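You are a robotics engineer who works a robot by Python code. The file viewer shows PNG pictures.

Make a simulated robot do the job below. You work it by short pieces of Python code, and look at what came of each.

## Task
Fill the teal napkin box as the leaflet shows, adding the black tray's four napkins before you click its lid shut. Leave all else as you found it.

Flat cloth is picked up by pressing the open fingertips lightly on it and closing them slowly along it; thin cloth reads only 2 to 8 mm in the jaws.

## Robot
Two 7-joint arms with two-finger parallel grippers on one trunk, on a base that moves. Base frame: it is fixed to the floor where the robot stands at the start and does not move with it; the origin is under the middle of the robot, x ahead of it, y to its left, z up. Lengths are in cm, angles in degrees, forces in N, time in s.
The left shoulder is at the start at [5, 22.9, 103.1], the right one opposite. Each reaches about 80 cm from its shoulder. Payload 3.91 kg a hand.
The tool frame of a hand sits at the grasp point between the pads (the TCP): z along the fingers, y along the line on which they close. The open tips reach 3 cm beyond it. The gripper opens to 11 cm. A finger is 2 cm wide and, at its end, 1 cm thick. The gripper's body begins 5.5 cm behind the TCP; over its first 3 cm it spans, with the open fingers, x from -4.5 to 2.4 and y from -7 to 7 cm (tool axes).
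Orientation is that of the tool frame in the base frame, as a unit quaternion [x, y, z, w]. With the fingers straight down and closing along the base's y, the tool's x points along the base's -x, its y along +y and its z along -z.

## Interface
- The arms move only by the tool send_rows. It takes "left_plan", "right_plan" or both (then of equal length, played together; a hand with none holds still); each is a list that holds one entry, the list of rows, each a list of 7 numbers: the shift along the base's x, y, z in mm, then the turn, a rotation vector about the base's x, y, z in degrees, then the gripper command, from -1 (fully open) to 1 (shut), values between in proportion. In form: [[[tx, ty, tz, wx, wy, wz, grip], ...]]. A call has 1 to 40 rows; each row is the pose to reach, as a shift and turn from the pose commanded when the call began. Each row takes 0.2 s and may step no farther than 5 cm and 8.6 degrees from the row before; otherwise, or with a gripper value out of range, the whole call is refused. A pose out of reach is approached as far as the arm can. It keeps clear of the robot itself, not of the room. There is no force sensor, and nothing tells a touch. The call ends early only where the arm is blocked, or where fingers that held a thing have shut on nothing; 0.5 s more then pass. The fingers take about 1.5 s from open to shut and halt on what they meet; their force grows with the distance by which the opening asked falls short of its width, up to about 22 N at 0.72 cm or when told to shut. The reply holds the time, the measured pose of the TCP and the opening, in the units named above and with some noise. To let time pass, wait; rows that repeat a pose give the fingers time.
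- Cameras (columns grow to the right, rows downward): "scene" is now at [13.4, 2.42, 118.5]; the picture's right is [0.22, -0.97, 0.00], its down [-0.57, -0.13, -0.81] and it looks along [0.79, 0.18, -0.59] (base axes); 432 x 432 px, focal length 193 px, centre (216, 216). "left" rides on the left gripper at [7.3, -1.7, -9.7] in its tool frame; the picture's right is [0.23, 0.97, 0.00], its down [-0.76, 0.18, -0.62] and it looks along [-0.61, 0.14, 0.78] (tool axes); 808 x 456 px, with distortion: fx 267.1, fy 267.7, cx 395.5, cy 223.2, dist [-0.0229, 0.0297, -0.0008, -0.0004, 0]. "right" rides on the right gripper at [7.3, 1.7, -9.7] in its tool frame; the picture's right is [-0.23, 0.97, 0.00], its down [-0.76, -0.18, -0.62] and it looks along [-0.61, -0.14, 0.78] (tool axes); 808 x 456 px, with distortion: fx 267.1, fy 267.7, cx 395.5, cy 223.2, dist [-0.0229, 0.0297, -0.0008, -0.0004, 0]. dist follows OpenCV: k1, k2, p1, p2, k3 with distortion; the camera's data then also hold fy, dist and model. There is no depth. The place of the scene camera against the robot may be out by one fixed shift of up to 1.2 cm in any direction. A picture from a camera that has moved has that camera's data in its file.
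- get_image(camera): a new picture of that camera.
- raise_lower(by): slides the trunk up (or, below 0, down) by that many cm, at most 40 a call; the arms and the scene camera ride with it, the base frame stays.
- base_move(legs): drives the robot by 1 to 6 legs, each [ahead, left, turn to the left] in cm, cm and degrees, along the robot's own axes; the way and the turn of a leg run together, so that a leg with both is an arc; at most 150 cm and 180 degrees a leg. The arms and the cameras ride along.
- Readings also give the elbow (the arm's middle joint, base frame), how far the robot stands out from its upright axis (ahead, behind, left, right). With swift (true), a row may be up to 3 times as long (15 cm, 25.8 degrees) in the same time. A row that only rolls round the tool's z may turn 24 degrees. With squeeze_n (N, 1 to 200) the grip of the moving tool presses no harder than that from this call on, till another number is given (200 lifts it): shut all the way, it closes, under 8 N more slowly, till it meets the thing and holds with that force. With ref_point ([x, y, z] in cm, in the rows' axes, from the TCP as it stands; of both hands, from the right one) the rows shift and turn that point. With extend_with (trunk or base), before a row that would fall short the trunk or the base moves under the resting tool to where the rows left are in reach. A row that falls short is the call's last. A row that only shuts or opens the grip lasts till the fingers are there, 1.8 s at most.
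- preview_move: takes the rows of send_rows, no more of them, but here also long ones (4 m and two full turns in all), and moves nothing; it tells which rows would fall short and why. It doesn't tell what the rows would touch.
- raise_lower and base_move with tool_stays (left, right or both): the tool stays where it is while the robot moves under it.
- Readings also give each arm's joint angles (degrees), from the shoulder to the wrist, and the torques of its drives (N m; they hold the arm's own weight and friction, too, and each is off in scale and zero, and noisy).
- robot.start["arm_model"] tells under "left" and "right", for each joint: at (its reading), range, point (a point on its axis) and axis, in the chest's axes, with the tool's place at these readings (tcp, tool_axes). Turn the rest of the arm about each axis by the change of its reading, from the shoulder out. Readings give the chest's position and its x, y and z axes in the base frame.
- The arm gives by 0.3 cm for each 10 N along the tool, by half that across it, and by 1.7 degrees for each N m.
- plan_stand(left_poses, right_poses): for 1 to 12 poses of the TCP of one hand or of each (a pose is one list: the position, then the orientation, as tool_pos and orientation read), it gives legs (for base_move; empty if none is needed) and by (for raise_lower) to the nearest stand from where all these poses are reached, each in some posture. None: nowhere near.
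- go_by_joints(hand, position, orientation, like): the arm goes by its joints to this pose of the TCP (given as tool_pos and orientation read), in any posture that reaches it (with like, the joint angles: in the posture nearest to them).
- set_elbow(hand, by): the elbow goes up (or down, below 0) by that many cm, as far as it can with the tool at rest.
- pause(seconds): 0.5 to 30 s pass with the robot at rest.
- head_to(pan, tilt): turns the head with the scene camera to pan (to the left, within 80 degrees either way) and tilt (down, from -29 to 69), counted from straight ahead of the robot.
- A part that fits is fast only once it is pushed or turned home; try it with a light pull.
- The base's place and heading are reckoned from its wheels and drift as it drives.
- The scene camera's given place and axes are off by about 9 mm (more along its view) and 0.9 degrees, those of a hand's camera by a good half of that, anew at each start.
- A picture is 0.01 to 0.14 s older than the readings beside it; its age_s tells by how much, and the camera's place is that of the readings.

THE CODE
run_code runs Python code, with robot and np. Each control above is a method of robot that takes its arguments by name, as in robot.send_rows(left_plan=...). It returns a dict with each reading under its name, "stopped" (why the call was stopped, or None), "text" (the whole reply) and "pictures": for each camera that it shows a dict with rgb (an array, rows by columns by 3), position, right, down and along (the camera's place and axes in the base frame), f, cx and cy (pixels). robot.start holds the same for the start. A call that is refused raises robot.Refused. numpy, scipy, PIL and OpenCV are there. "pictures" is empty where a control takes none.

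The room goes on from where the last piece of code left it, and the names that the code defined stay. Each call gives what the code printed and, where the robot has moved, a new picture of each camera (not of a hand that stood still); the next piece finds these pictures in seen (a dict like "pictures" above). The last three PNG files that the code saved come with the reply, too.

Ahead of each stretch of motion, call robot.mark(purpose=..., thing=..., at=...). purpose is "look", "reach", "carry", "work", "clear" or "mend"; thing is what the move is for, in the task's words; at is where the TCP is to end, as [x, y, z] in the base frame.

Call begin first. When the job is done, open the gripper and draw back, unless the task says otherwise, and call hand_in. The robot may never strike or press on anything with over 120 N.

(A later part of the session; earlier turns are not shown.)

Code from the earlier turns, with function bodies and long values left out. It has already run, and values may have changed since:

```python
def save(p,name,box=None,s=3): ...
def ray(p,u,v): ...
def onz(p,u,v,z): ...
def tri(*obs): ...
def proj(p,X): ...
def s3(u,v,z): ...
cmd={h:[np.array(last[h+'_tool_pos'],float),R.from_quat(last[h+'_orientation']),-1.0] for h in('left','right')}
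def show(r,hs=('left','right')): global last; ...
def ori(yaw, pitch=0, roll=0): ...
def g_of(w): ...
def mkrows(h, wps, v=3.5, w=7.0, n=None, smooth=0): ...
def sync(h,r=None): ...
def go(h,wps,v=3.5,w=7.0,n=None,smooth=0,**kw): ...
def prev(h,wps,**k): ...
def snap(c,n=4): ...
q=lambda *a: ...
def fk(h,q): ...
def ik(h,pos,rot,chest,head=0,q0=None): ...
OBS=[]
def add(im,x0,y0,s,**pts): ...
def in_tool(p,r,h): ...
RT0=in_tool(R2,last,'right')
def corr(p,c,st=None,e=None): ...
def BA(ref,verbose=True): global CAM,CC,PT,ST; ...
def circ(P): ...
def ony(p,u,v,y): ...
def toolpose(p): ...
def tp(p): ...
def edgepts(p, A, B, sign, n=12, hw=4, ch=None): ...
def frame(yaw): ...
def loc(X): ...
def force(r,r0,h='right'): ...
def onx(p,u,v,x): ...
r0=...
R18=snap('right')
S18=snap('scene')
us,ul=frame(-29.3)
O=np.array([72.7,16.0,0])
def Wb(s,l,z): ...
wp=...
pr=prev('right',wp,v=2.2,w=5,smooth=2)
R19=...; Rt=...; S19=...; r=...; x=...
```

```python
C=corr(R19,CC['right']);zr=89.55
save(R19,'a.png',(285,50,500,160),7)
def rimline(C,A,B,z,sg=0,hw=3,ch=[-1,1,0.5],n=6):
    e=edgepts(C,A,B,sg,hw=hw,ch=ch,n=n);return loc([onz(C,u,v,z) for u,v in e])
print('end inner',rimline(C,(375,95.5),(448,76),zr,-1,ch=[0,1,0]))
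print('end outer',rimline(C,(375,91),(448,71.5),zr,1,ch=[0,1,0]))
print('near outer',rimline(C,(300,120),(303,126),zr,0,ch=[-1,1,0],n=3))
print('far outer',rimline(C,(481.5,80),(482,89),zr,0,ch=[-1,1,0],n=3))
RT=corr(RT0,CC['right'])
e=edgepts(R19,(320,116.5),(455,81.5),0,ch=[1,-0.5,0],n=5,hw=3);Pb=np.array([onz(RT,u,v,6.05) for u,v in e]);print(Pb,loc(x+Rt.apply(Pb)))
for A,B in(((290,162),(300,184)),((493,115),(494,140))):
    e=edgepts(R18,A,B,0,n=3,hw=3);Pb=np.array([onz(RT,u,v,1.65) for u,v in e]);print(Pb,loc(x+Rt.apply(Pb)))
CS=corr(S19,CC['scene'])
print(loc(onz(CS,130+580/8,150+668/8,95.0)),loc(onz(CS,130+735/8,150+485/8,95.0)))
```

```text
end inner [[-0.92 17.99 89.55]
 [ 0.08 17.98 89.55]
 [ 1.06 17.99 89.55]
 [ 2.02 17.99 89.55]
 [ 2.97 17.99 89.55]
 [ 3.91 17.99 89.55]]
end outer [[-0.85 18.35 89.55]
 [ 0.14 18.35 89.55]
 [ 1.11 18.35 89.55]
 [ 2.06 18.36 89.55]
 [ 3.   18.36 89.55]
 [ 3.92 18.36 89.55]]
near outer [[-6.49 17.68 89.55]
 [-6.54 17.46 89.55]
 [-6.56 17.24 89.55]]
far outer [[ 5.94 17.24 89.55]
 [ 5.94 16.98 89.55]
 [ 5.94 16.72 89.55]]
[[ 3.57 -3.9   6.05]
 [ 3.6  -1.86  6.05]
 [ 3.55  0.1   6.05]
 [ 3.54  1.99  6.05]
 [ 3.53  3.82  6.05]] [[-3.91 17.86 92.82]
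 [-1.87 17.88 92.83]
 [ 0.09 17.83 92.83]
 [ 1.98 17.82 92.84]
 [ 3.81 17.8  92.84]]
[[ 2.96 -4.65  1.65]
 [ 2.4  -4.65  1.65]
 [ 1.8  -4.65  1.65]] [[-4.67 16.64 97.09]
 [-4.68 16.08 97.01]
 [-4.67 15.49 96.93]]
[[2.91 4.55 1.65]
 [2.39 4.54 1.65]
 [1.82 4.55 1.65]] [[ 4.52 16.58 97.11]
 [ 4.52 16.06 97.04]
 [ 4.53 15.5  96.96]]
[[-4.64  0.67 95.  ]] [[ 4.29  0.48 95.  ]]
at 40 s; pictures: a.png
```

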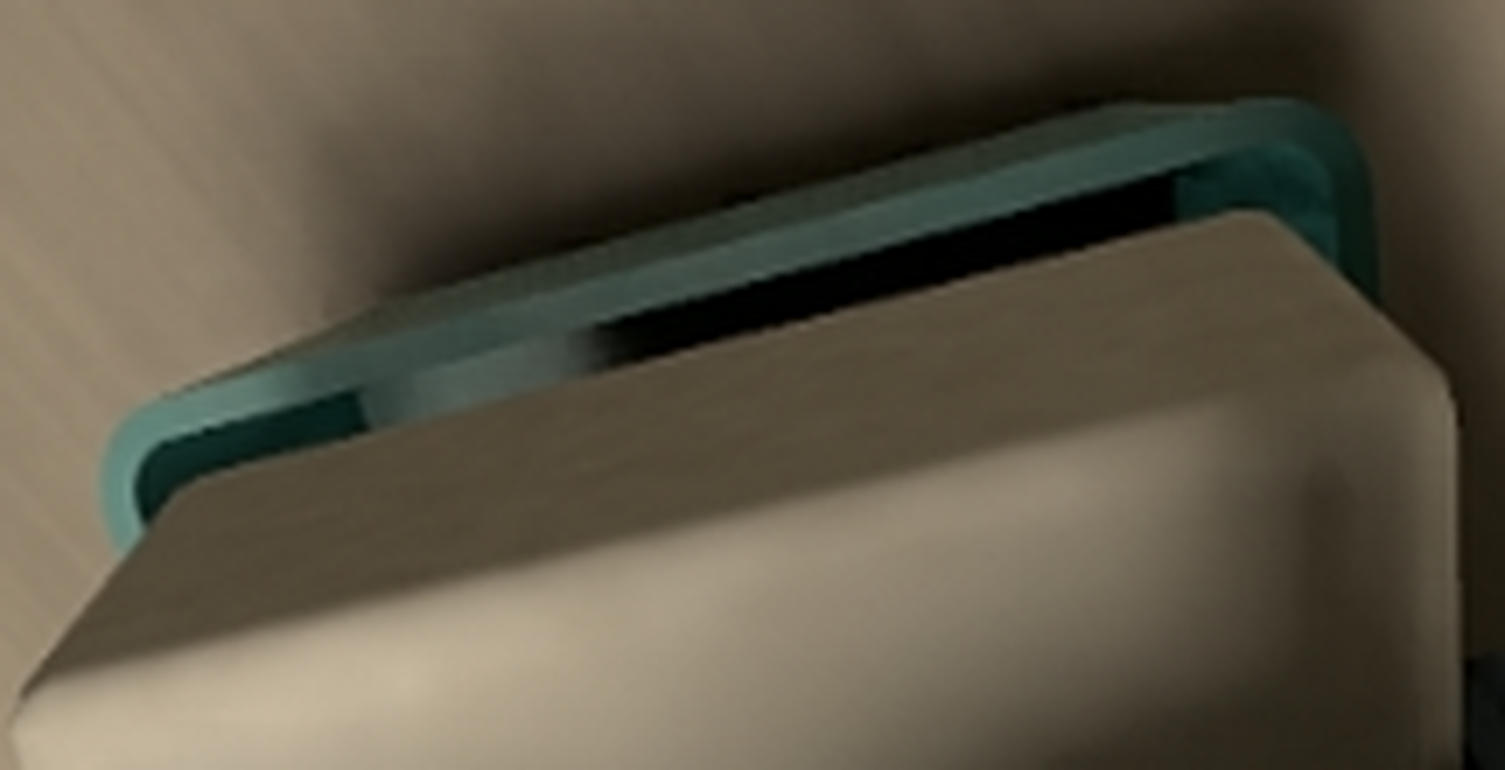

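```python
r0=r;p0=cmd['right'][0]-0.24*us-0.25*ul
r=go('right',[([p0[0],p0[1],97.3],None,None),([p0[0],p0[1],93.05],None,None)],v=1.0);force(r,r0)
R20=snap('right');S20=snap('scene');x,Rt=tp(R20);print(loc(x));save(R20,'a.png',(230,50,580,300),4);save(S20,'c.png',(130,150,260,290),8)
```

```text
t 41.9 stopped None
right [78.96, 27.61, 93.06] y [0.872, -0.49, 0.001] z [0.07, 0.122, -0.99] w 9.34 q [103.1, 35.4, -106.3, 96.3, -84.2, 73.2, 28.2] tq [9.57, -1.51, 5.02, -1.19, -0.05, -0.33, 0.02] elb [74.81, -4.52, 116.5]
force by hand [-1.34 -0.95  0.55]
tool [78.97 27.62 93.05] yaw -119.27 z [0.0708, 0.1223, -0.99] cmd [78.79 27.55 93.05]
[[-0.22 13.2  93.05]]
at 42 s; pictures: scene, right, a.png, c.png
```

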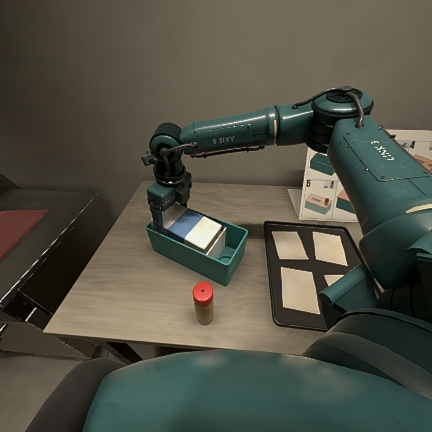

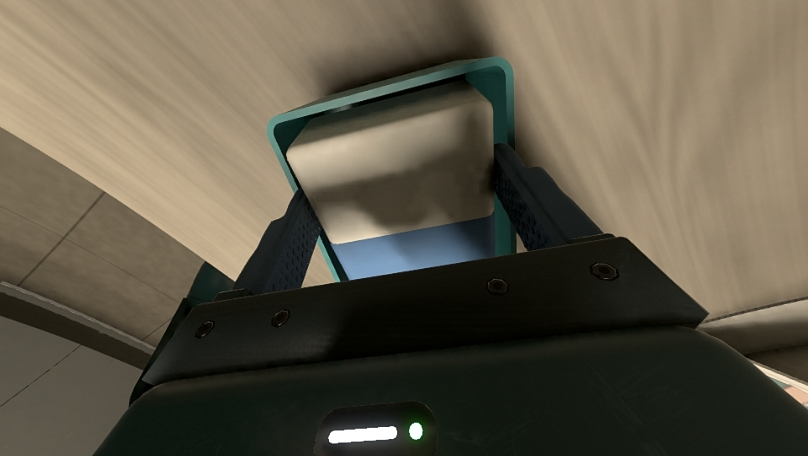

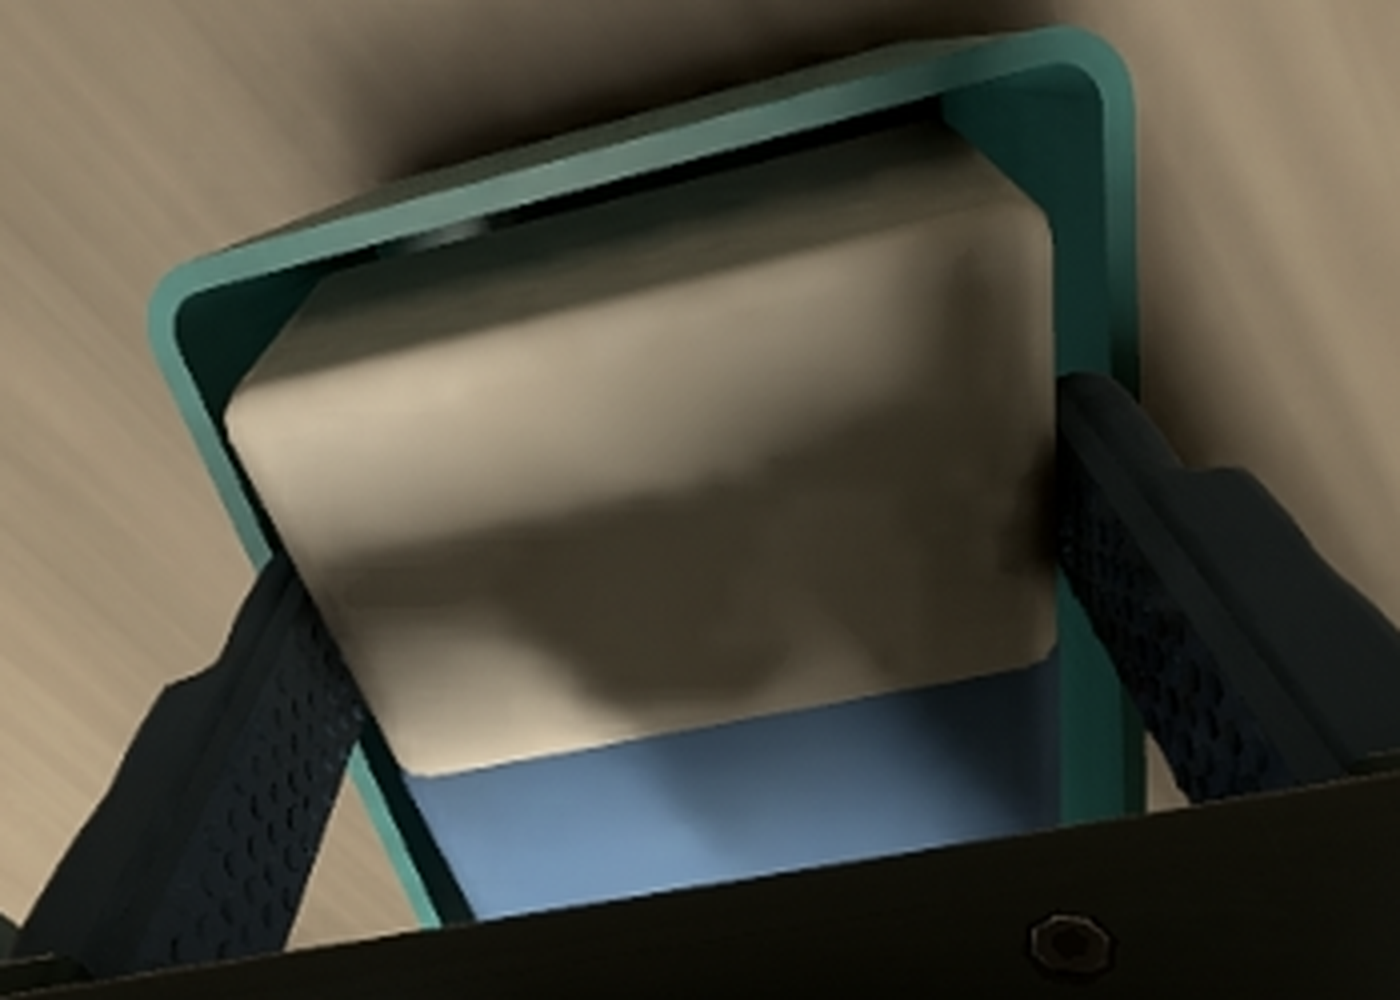

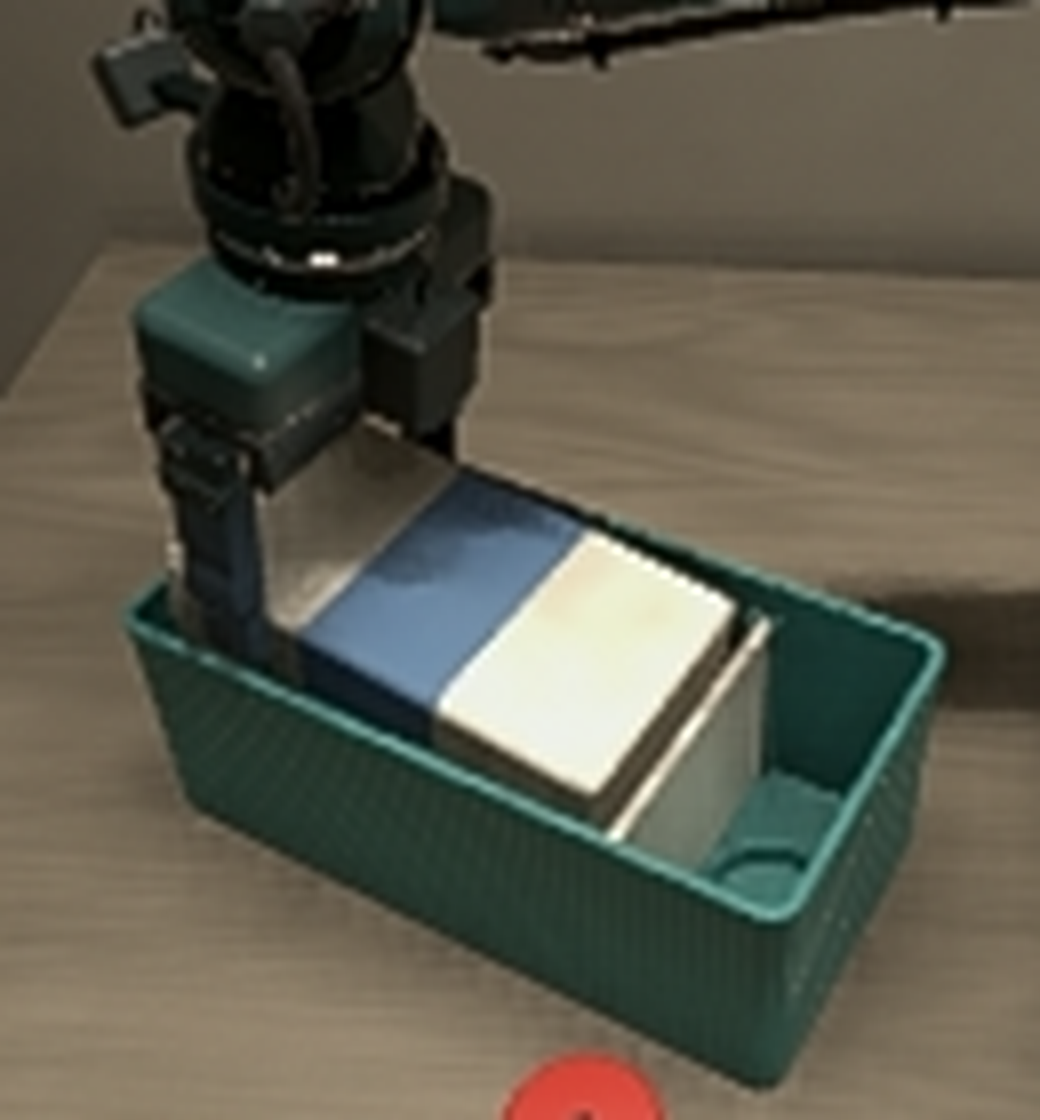

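```python
C=corr(R20,CC['right'])
for z in (89.55,89.3):
    print(z,'near outer',rimline(C,(269,138),(289,182),z,0,ch=[-1,1,0],n=3)[:,0],'near inner',rimline(C,(275.5,138),(290,170),z,0,hw=2,ch=[0,1,0],n=3)[:,0],'far outer',rimline(C,(513.8,80),(514.5,125),z,0,ch=[-1,1,0],n=3)[:,0],'far inner',rimline(C,(506,85),(507,125),z,0,hw=2,ch=[0,1,0],n=3)[:,0])
Pb=np.array([onz(RT,230+u/4,50+v/4,2.9) for u,v in((1106,376),(268,560))]);print(Pb,loc(x+Rt.apply(Pb)))
```

```text
89.55 near outer [-6.53 -6.53 -6.52] near inner [-6.18 -6.17 -6.03] far outer [5.95 5.94 5.94] far inner [5.59 5.59 5.64]
89.3 near outer [-6.66 -6.67 -6.66] near inner [-6.31 -6.3  -6.15] far outer [6.03 6.03 6.03] far inner [5.67 5.67 5.71]
[[ 0.9   5.51  2.9 ]
 [ 0.92 -5.65  2.9 ]] [[ 5.3  14.5  90.31]
 [-5.87 14.52 90.3 ]]
at 42 s; pictures: none, as the robot has not moved
```

```python
r0=r;p0=cmd['right'][0]
r=go('right',[([p0[0],p0[1],89.8],None,None)],v=0.7);force(r,r0)
R21=snap('right');S21=snap('scene');x,Rt=tp(R21);print(loc(x));save(R21,'a.png',(210,40,580,300),4);save(S21,'c.png',(130,150,260,290),8)
```

```text
t 43.5 stopped None
right [78.97, 27.62, 90.24] y [0.872, -0.49, -0.001] z [0.069, 0.123, -0.99] w 9.34 q [100.1, 35.1, -107.5, 96.0, -86.9, 70.4, 28.7] tq [7.61, -1.51, 3.45, -1.28, -0.07, -0.47, -0.11] elb [74.83, -3.86, 115.25]
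force by hand [ 0.94  0.71 -4.96]
tool [78.88 27.68 90.22] yaw -119.33 z [0.0698, 0.1244, -0.9898] cmd [78.79 27.55 89.8 ]
[[-0.32 13.21 90.22]]
at 44 s; pictures: scene, right, a.png, c.png
```

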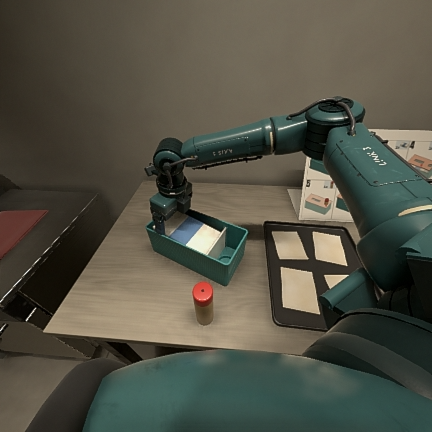

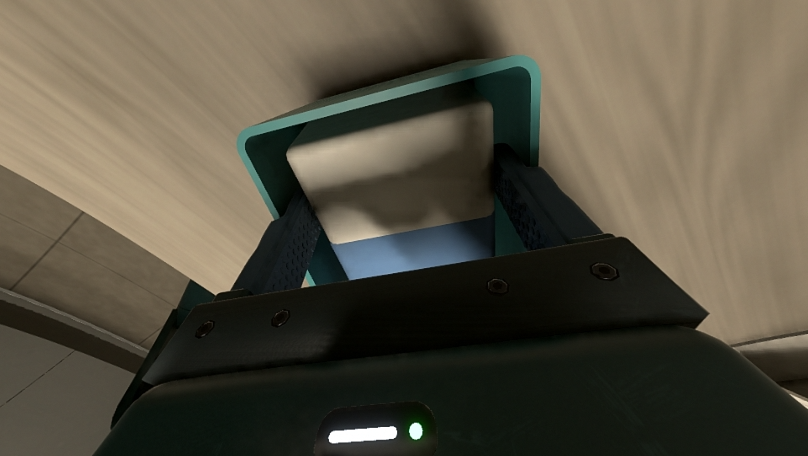

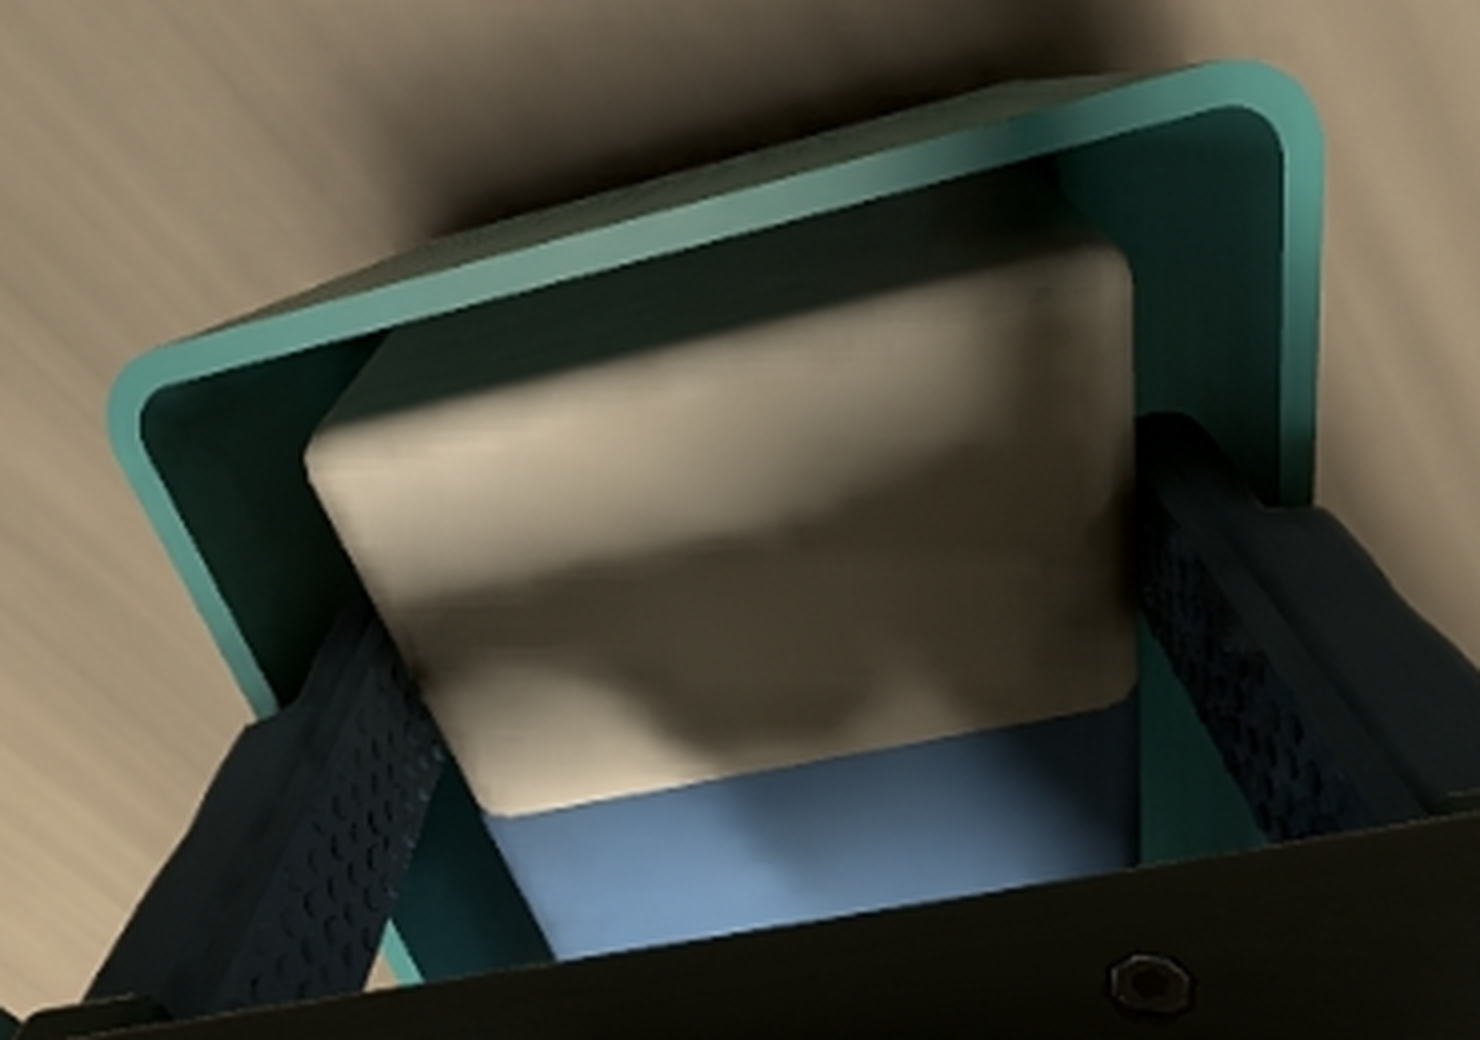

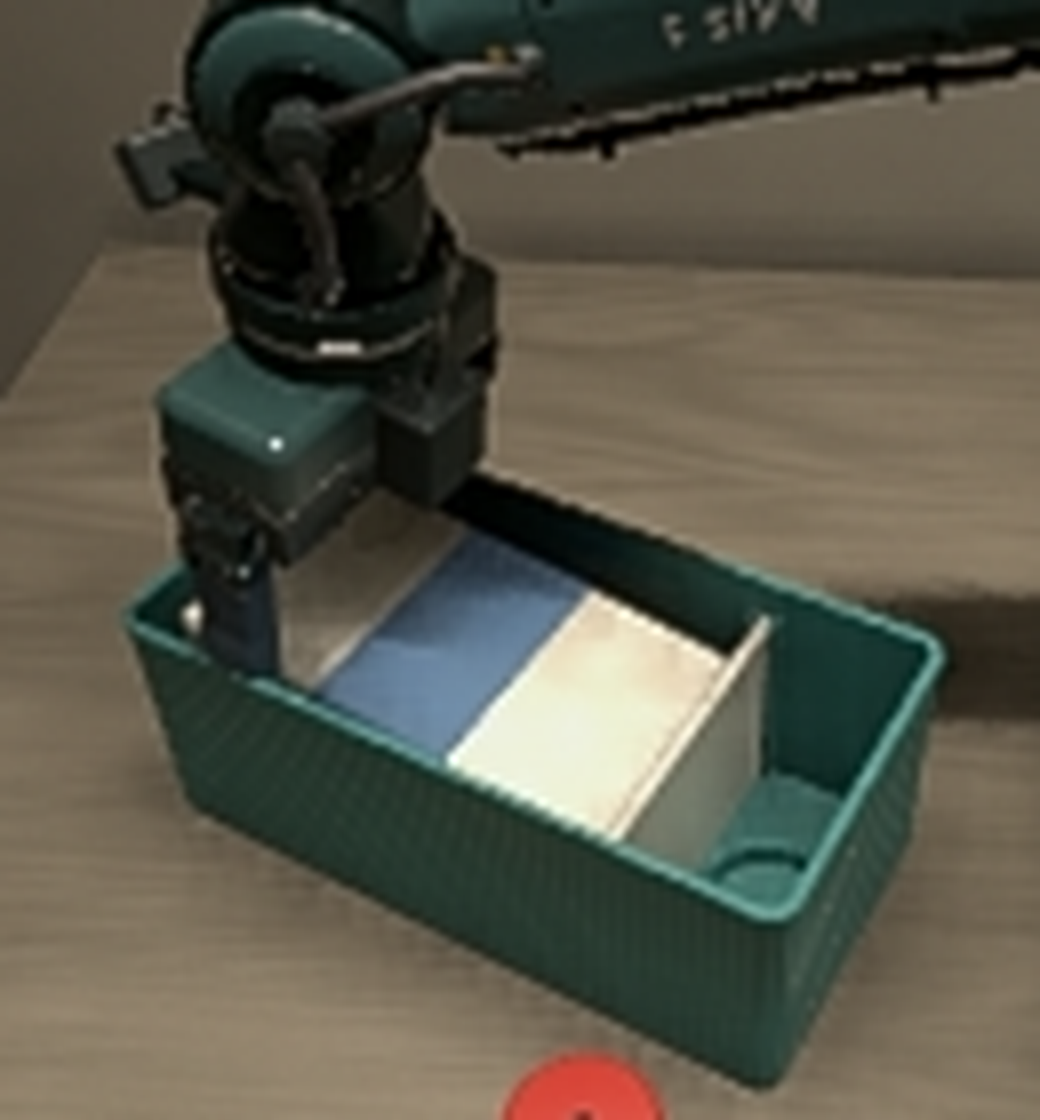

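```python
robot.mark(purpose='clear',thing='napkin pack',at=[78.8,27.6,95])
r=go('right',[(None,None,g_of(9.72))]);force(r,r0)
R22=snap('right');S22=snap('scene');x,Rt=tp(R22);save(R22,'a.png',(210,40,580,300),4);save(S22,'c.png',(130,150,260,290),8)
```

```text
t 44.1 stopped None
right [78.98, 27.65, 90.26] y [0.872, -0.49, -0.001] z [0.069, 0.126, -0.99] w 9.66 q [100.0, 35.1, -107.5, 96.0, -86.9, 70.3, 28.7] tq [7.14, -1.11, 2.74, -0.24, 0.02, -0.47, -0.04] elb [74.96, -3.8, 114.92]
force by hand [-1.05 -1.74 -4.88]
tool [79.03 27.69 90.3 ] yaw -119.35 z [0.0711, 0.1261, -0.9895] cmd [78.79 27.55 89.8 ]
at 44 s; pictures: scene, right, a.png, c.png
```

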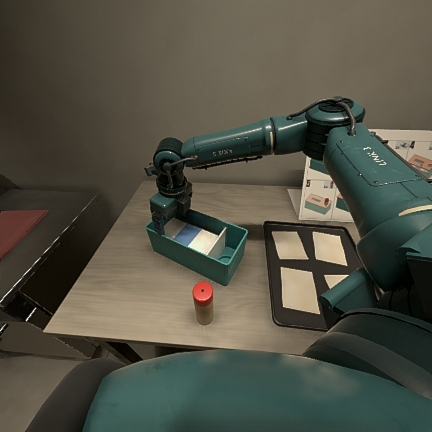

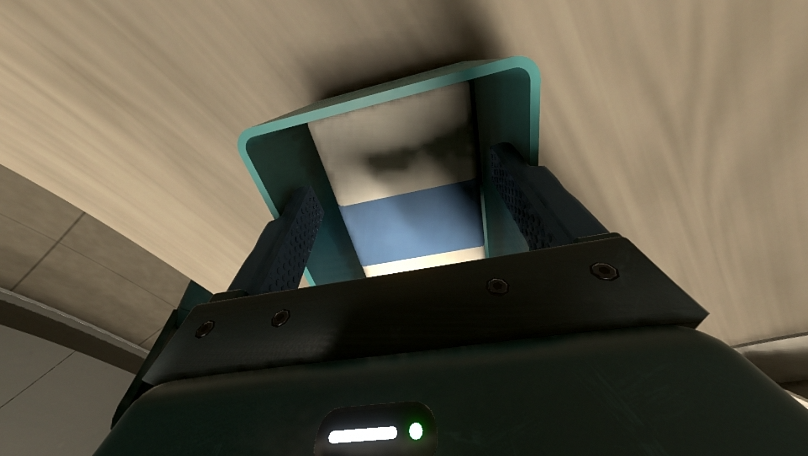

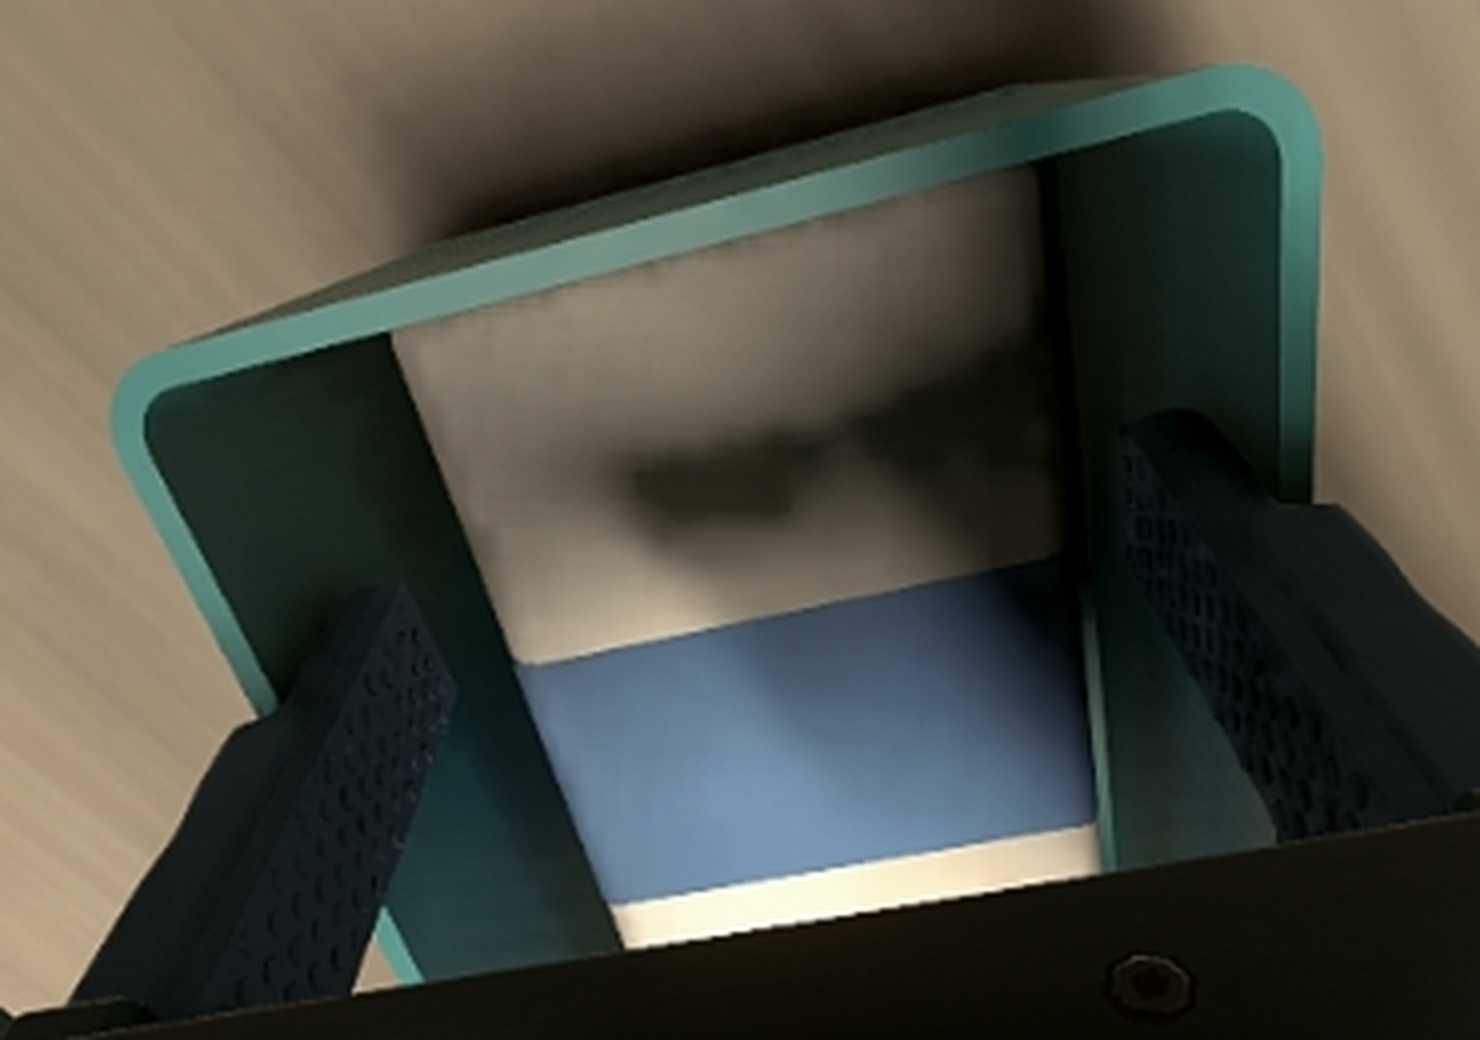

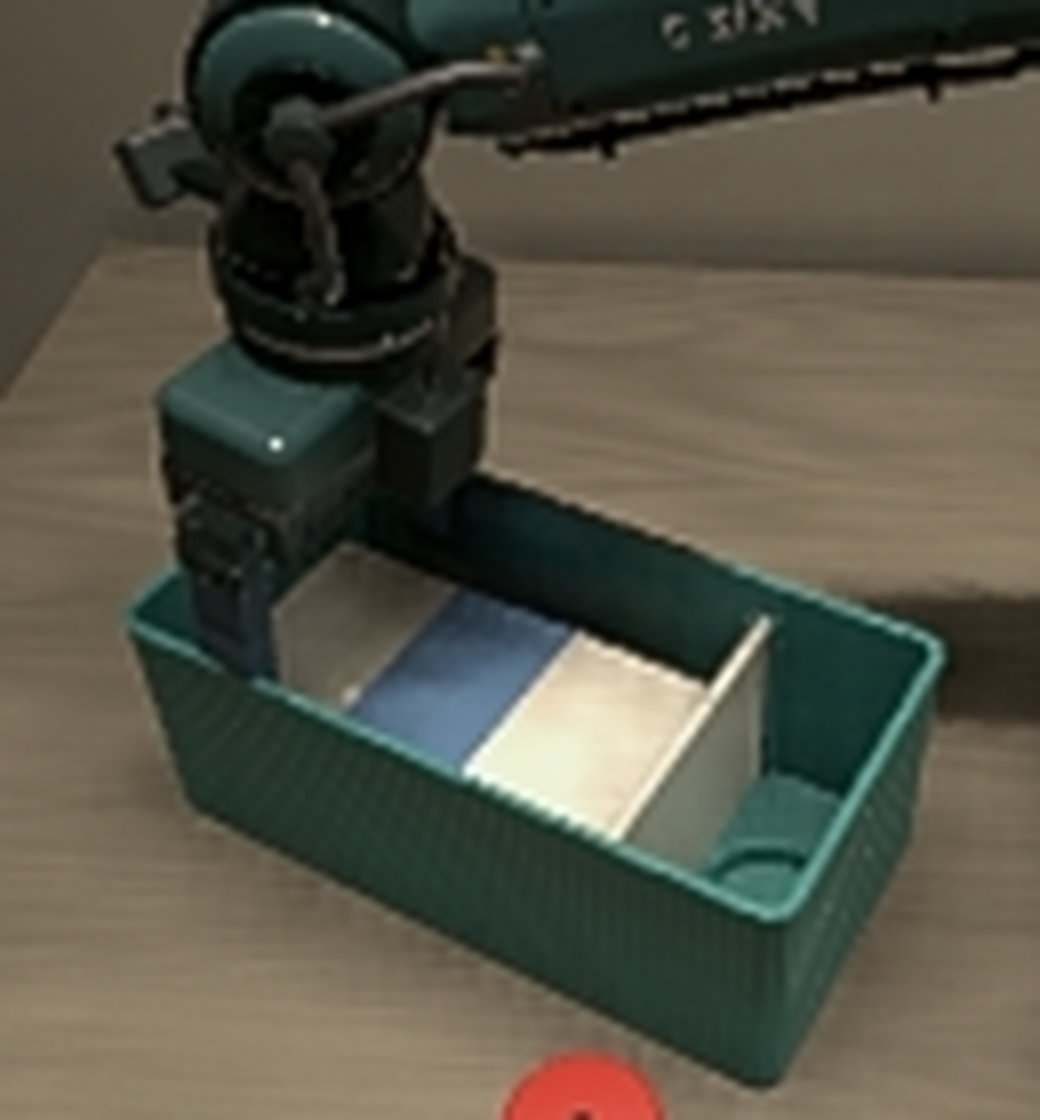

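```python
r=go('right',[(None,None,g_of(5.0))])
r=robot.raise_lower(by=10);show(r,('right',));cmd['right'][0]=cmd['right'][0]+[0,0,10]
R23=snap('right');x,Rt=tp(R23);save(R23,'b.png',(210,0,580,300),3)
NAP=dict(FL=([77.6,-6.43],-1),FR=([76.38,-18.17],-16),NL=([63.47,-4.79],-12),NR=([61.45,-16.78],0))
c,a=NAP['FL']
cmd['right'][0][2]=x[2]
wp=[([77.8,0,96.5],ori(-96),None),([c[0],c[1],91],ori(a-90),None),([c[0],c[1],86],None,None)]
pr=prev('right',wp,v=3,smooth=2)
if 'every row' in pr['text']:
    robot.mark(purpose='reach',thing='first napkin on the black tray',at=[c[0],c[1],83.1])
    r=go('right',wp,v=3,smooth=2)
    R24=snap('right');S24=snap('scene');x,Rt=tp(R24);save(R24,'a.png',s=2);save(S24,'c.png',(130,200,360,360),5)
```

```text
t 45.1 stopped None
right [78.97, 27.74, 90.1] y [0.871, -0.491, -0.009] z [0.061, 0.126, -0.99] w 5.02 q [99.8, 35.1, -107.3, 95.8, -86.5, 70.3, 28.5] tq [8.34, -1.05, 2.72, -1.28, -0.57, 0.23, -0.09] elb [74.54, -4.04, 115.04]
t 46.9 stopped None
right [79.01, 27.65, 99.79] y [0.872, -0.49, 0.0] z [0.068, 0.121, -0.99] w 4.98 q [100.5, 34.9, -108.6, 96.0, -86.5, 69.7, 28.7] tq [9.81, -1.18, 4.88, -1.02, 0.08, -0.12, -0.12] elb [74.54, -3.86, 125.16]
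tool [79.05 27.57 99.74] yaw -119.35 z [0.0687, 0.1224, -0.9901] cmd [78.79 27.55 99.8 ]
every row is in reach
t 50.5 stopped None
right [77.93, -6.24, 86.18] y [1.0, -0.011, 0.0] z [-0.0, -0.003, -1.0] w 4.98 q [90.5, 85.8, -121.8, 111.8, -102.7, 61.2, -30.5] tq [4.59, -0.67, 3.9, 1.63, 0.02, 0.02, -0.01] elb [62.71, -27.55, 119.73]
tool [77.82 -6.13 86.15] yaw -90.84 z [0.0008, -0.0034, -1.0] cmd [77.6  -6.43 86.  ]
at 50 s; pictures: scene, right, left, b.png, a.png, c.png
```

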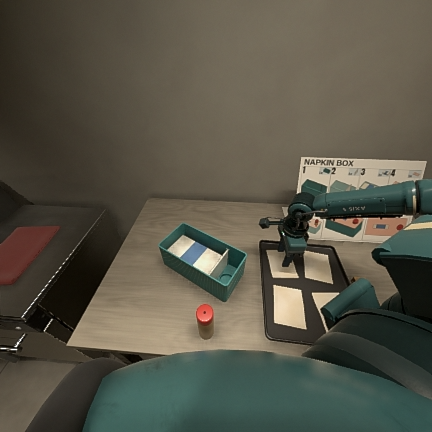

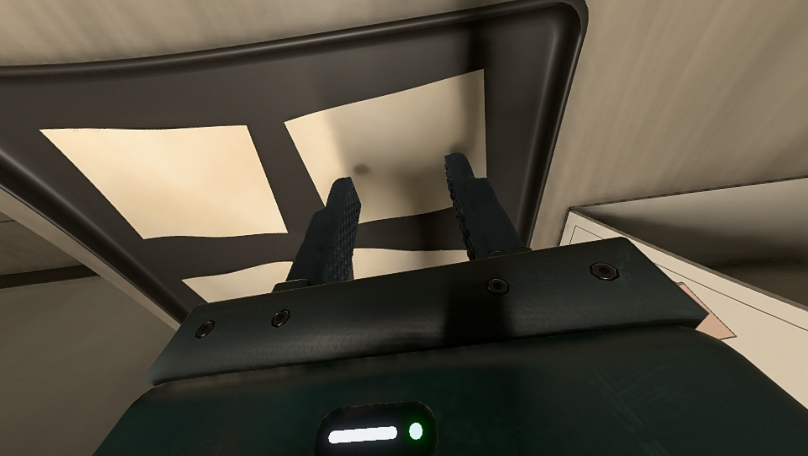

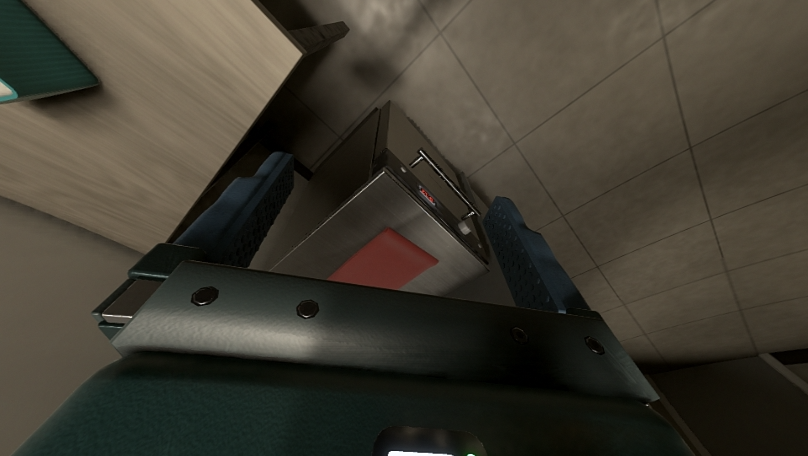

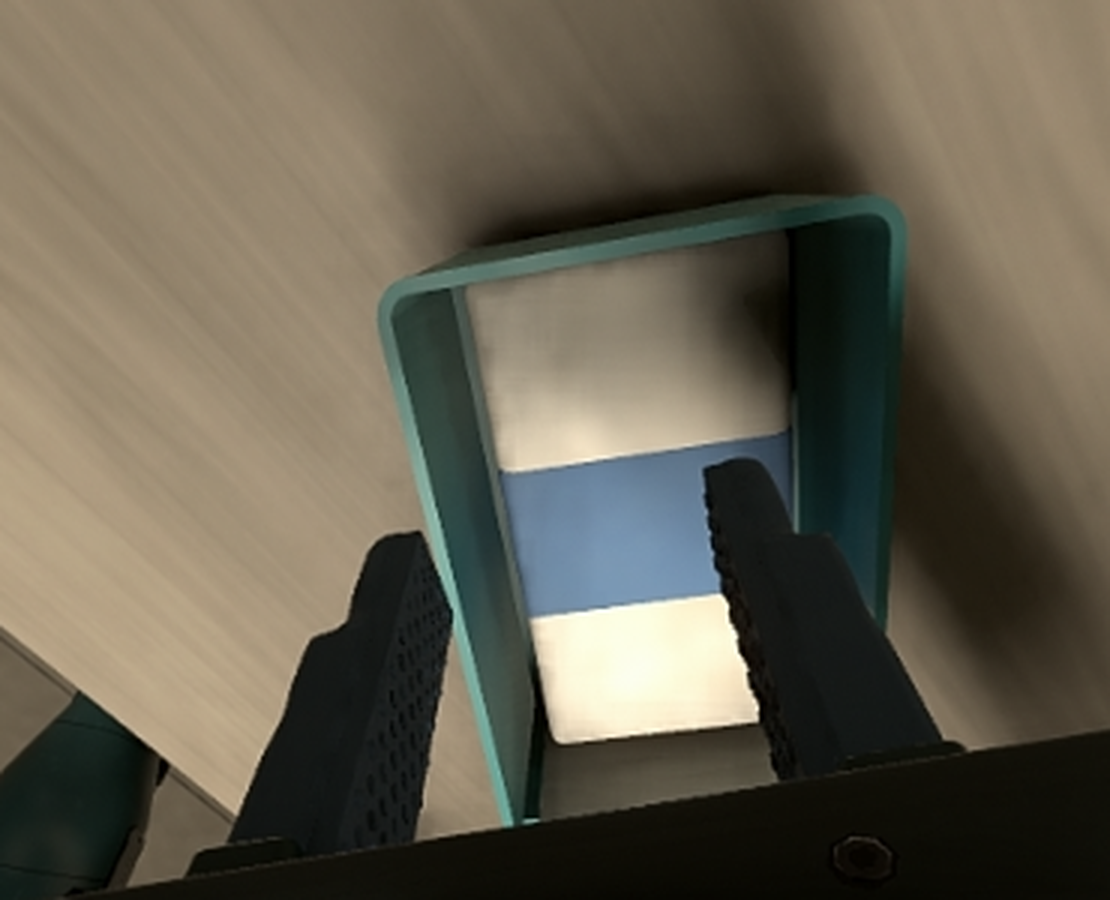

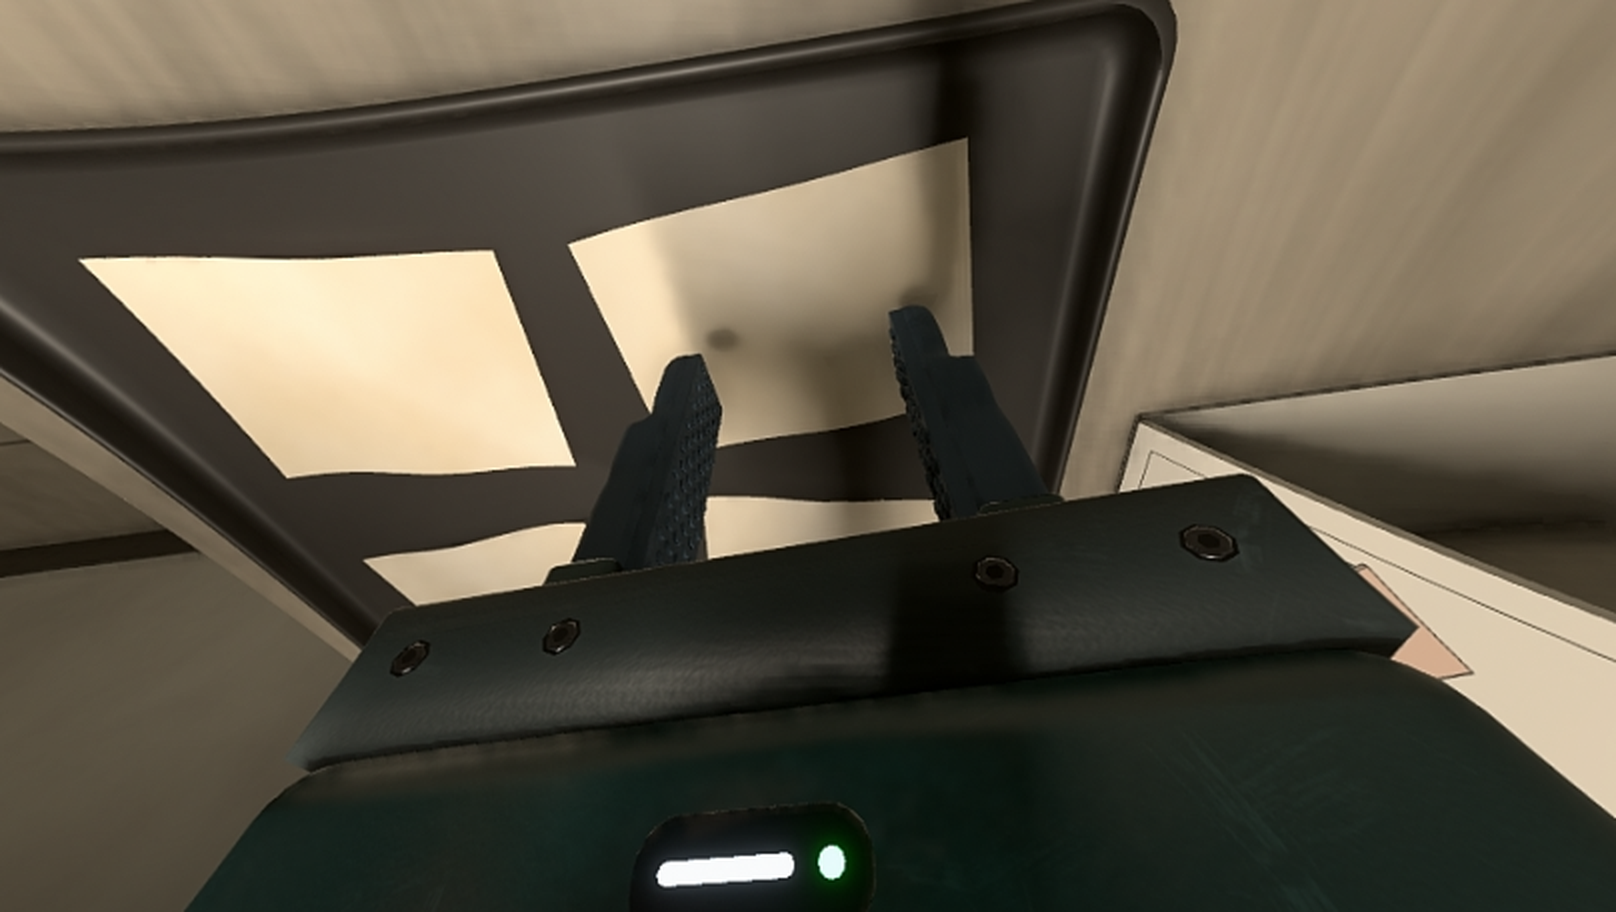

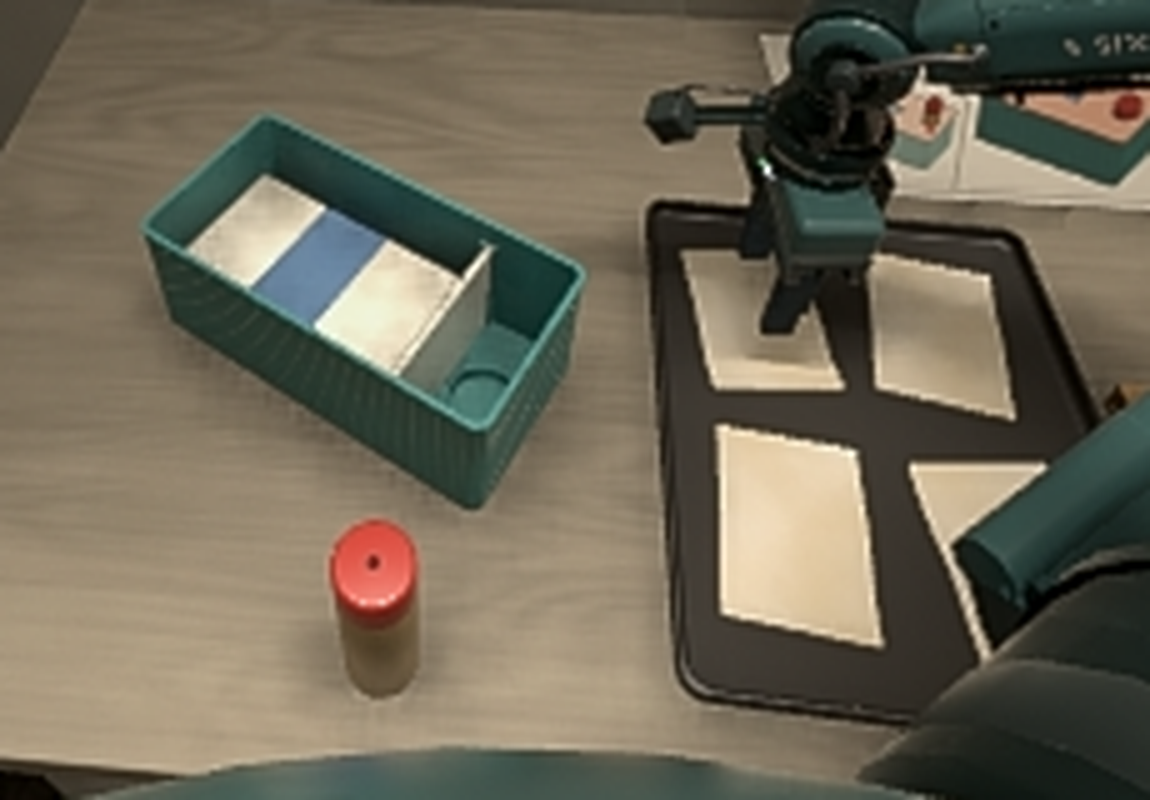

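```python
r0=r
r=go('right',[([77.45,-6.65,82.8],None,None)],v=0.8);force(r,r0)
R25=snap('right');x,Rt=tp(R25);save(R25,'a.png',(230,40,580,300),4)
```

```text
t 52.1 stopped None
right [77.65, -6.38, 83.54] y [1.0, -0.011, 0.003] z [0.003, -0.003, -1.0] w 4.98 q [86.6, 83.2, -123.2, 109.0, -104.1, 55.9, -29.5] tq [1.62, -1.51, 1.13, 0.59, 0.22, -0.71, -0.07] elb [63.87, -26.81, 119.61]
force by hand [  2.47   1.88 -15.42]
tool [77.76 -6.46 83.56] yaw -90.67 z [0.0019, -0.0, -1.0] cmd [77.45 -6.65 82.8 ]
at 52 s; pictures: scene, right, a.png
```

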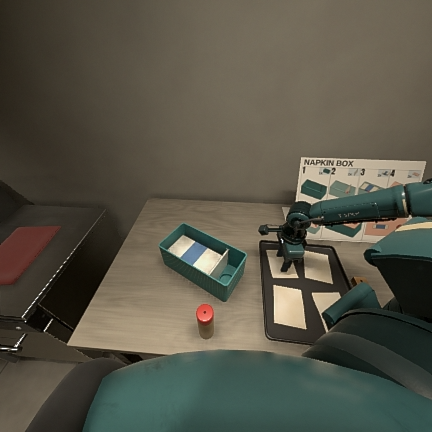

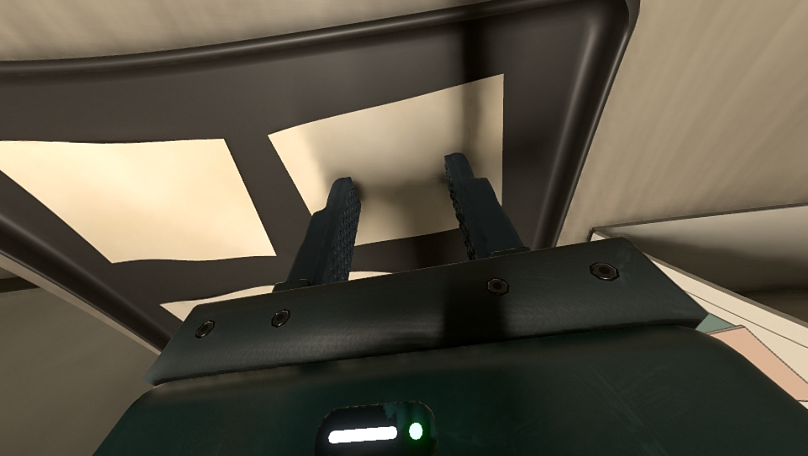

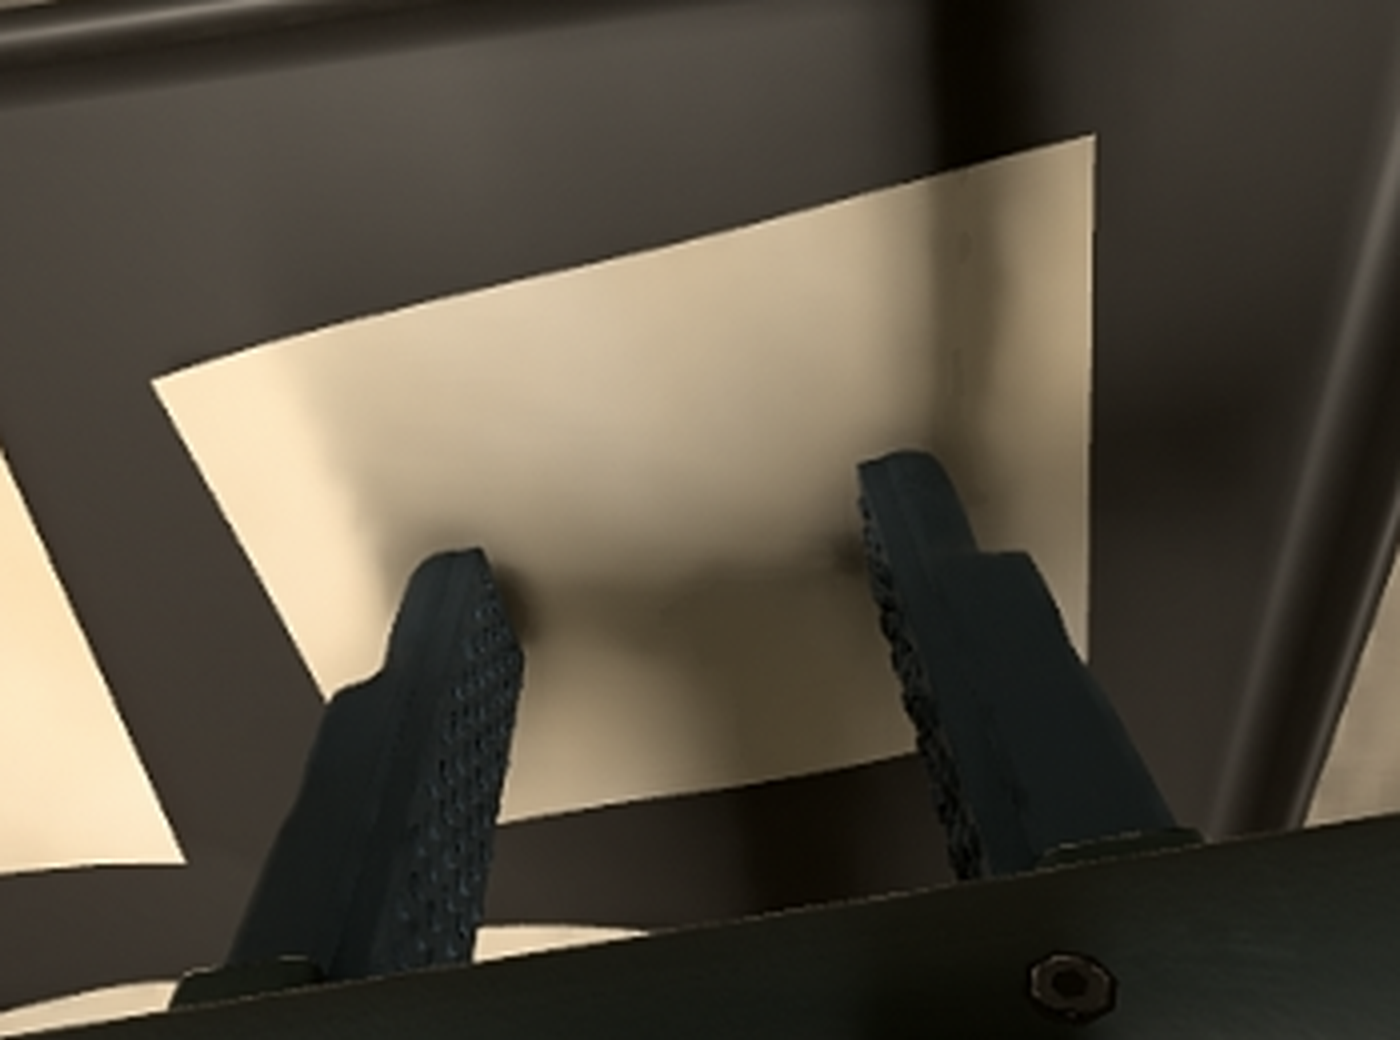

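```python
def rows_abs(h,seq,**kw):
    p0,r0_,g0=cmd[h];rows=[];p,rr,g=p0,r0_,g0
    for a,b,c in seq:
        p=p if a is None else np.array(a,float);rr=rr if b is None else b;g=g if c is None else c
        rows.append([*map(float,(p-p0)*10),*map(float,np.degrees((rr*r0_.inv()).as_rotvec())),float(g)])
    r=robot.send_rows(**{h+'_plan':[rows]},**kw);cmd[h]=[p.copy(),rr,g];show(r,(h,))
    if r['stopped']: print(r['text']);sync(h,r)
    return r
p0=cmd['right'][0].copy();p0[2]=83.15
r=rows_abs('right',[(p0,None,None)]+[(None,None,g_of(w)) for w in(4.4,3.8,3.2,2.6,2.0,1.4,0)]);force(r,r0)
R26=snap('right');S26=snap('scene');x,Rt=tp(R26);save(R26,'a.png',(230,40,580,300),4)
```

```text
t 54.9 stopped None
right [77.63, -6.45, 83.63] y [1.0, -0.013, 0.006] z [0.006, -0.0, -1.0] w 0.22 q [86.4, 83.5, -123.0, 109.6, -104.6, 55.9, -29.2] tq [2.91, -0.34, 2.07, 1.23, -0.01, -0.2, -0.01] elb [63.55, -26.63, 119.86]
force by hand [-0.09 -0.64 -6.06]
tool [77.51 -6.56 83.57] yaw -90.73 z [0.0062, -0.0009, -1.0] cmd [77.45 -6.65 83.15]
at 55 s; pictures: scene, right, a.png
```

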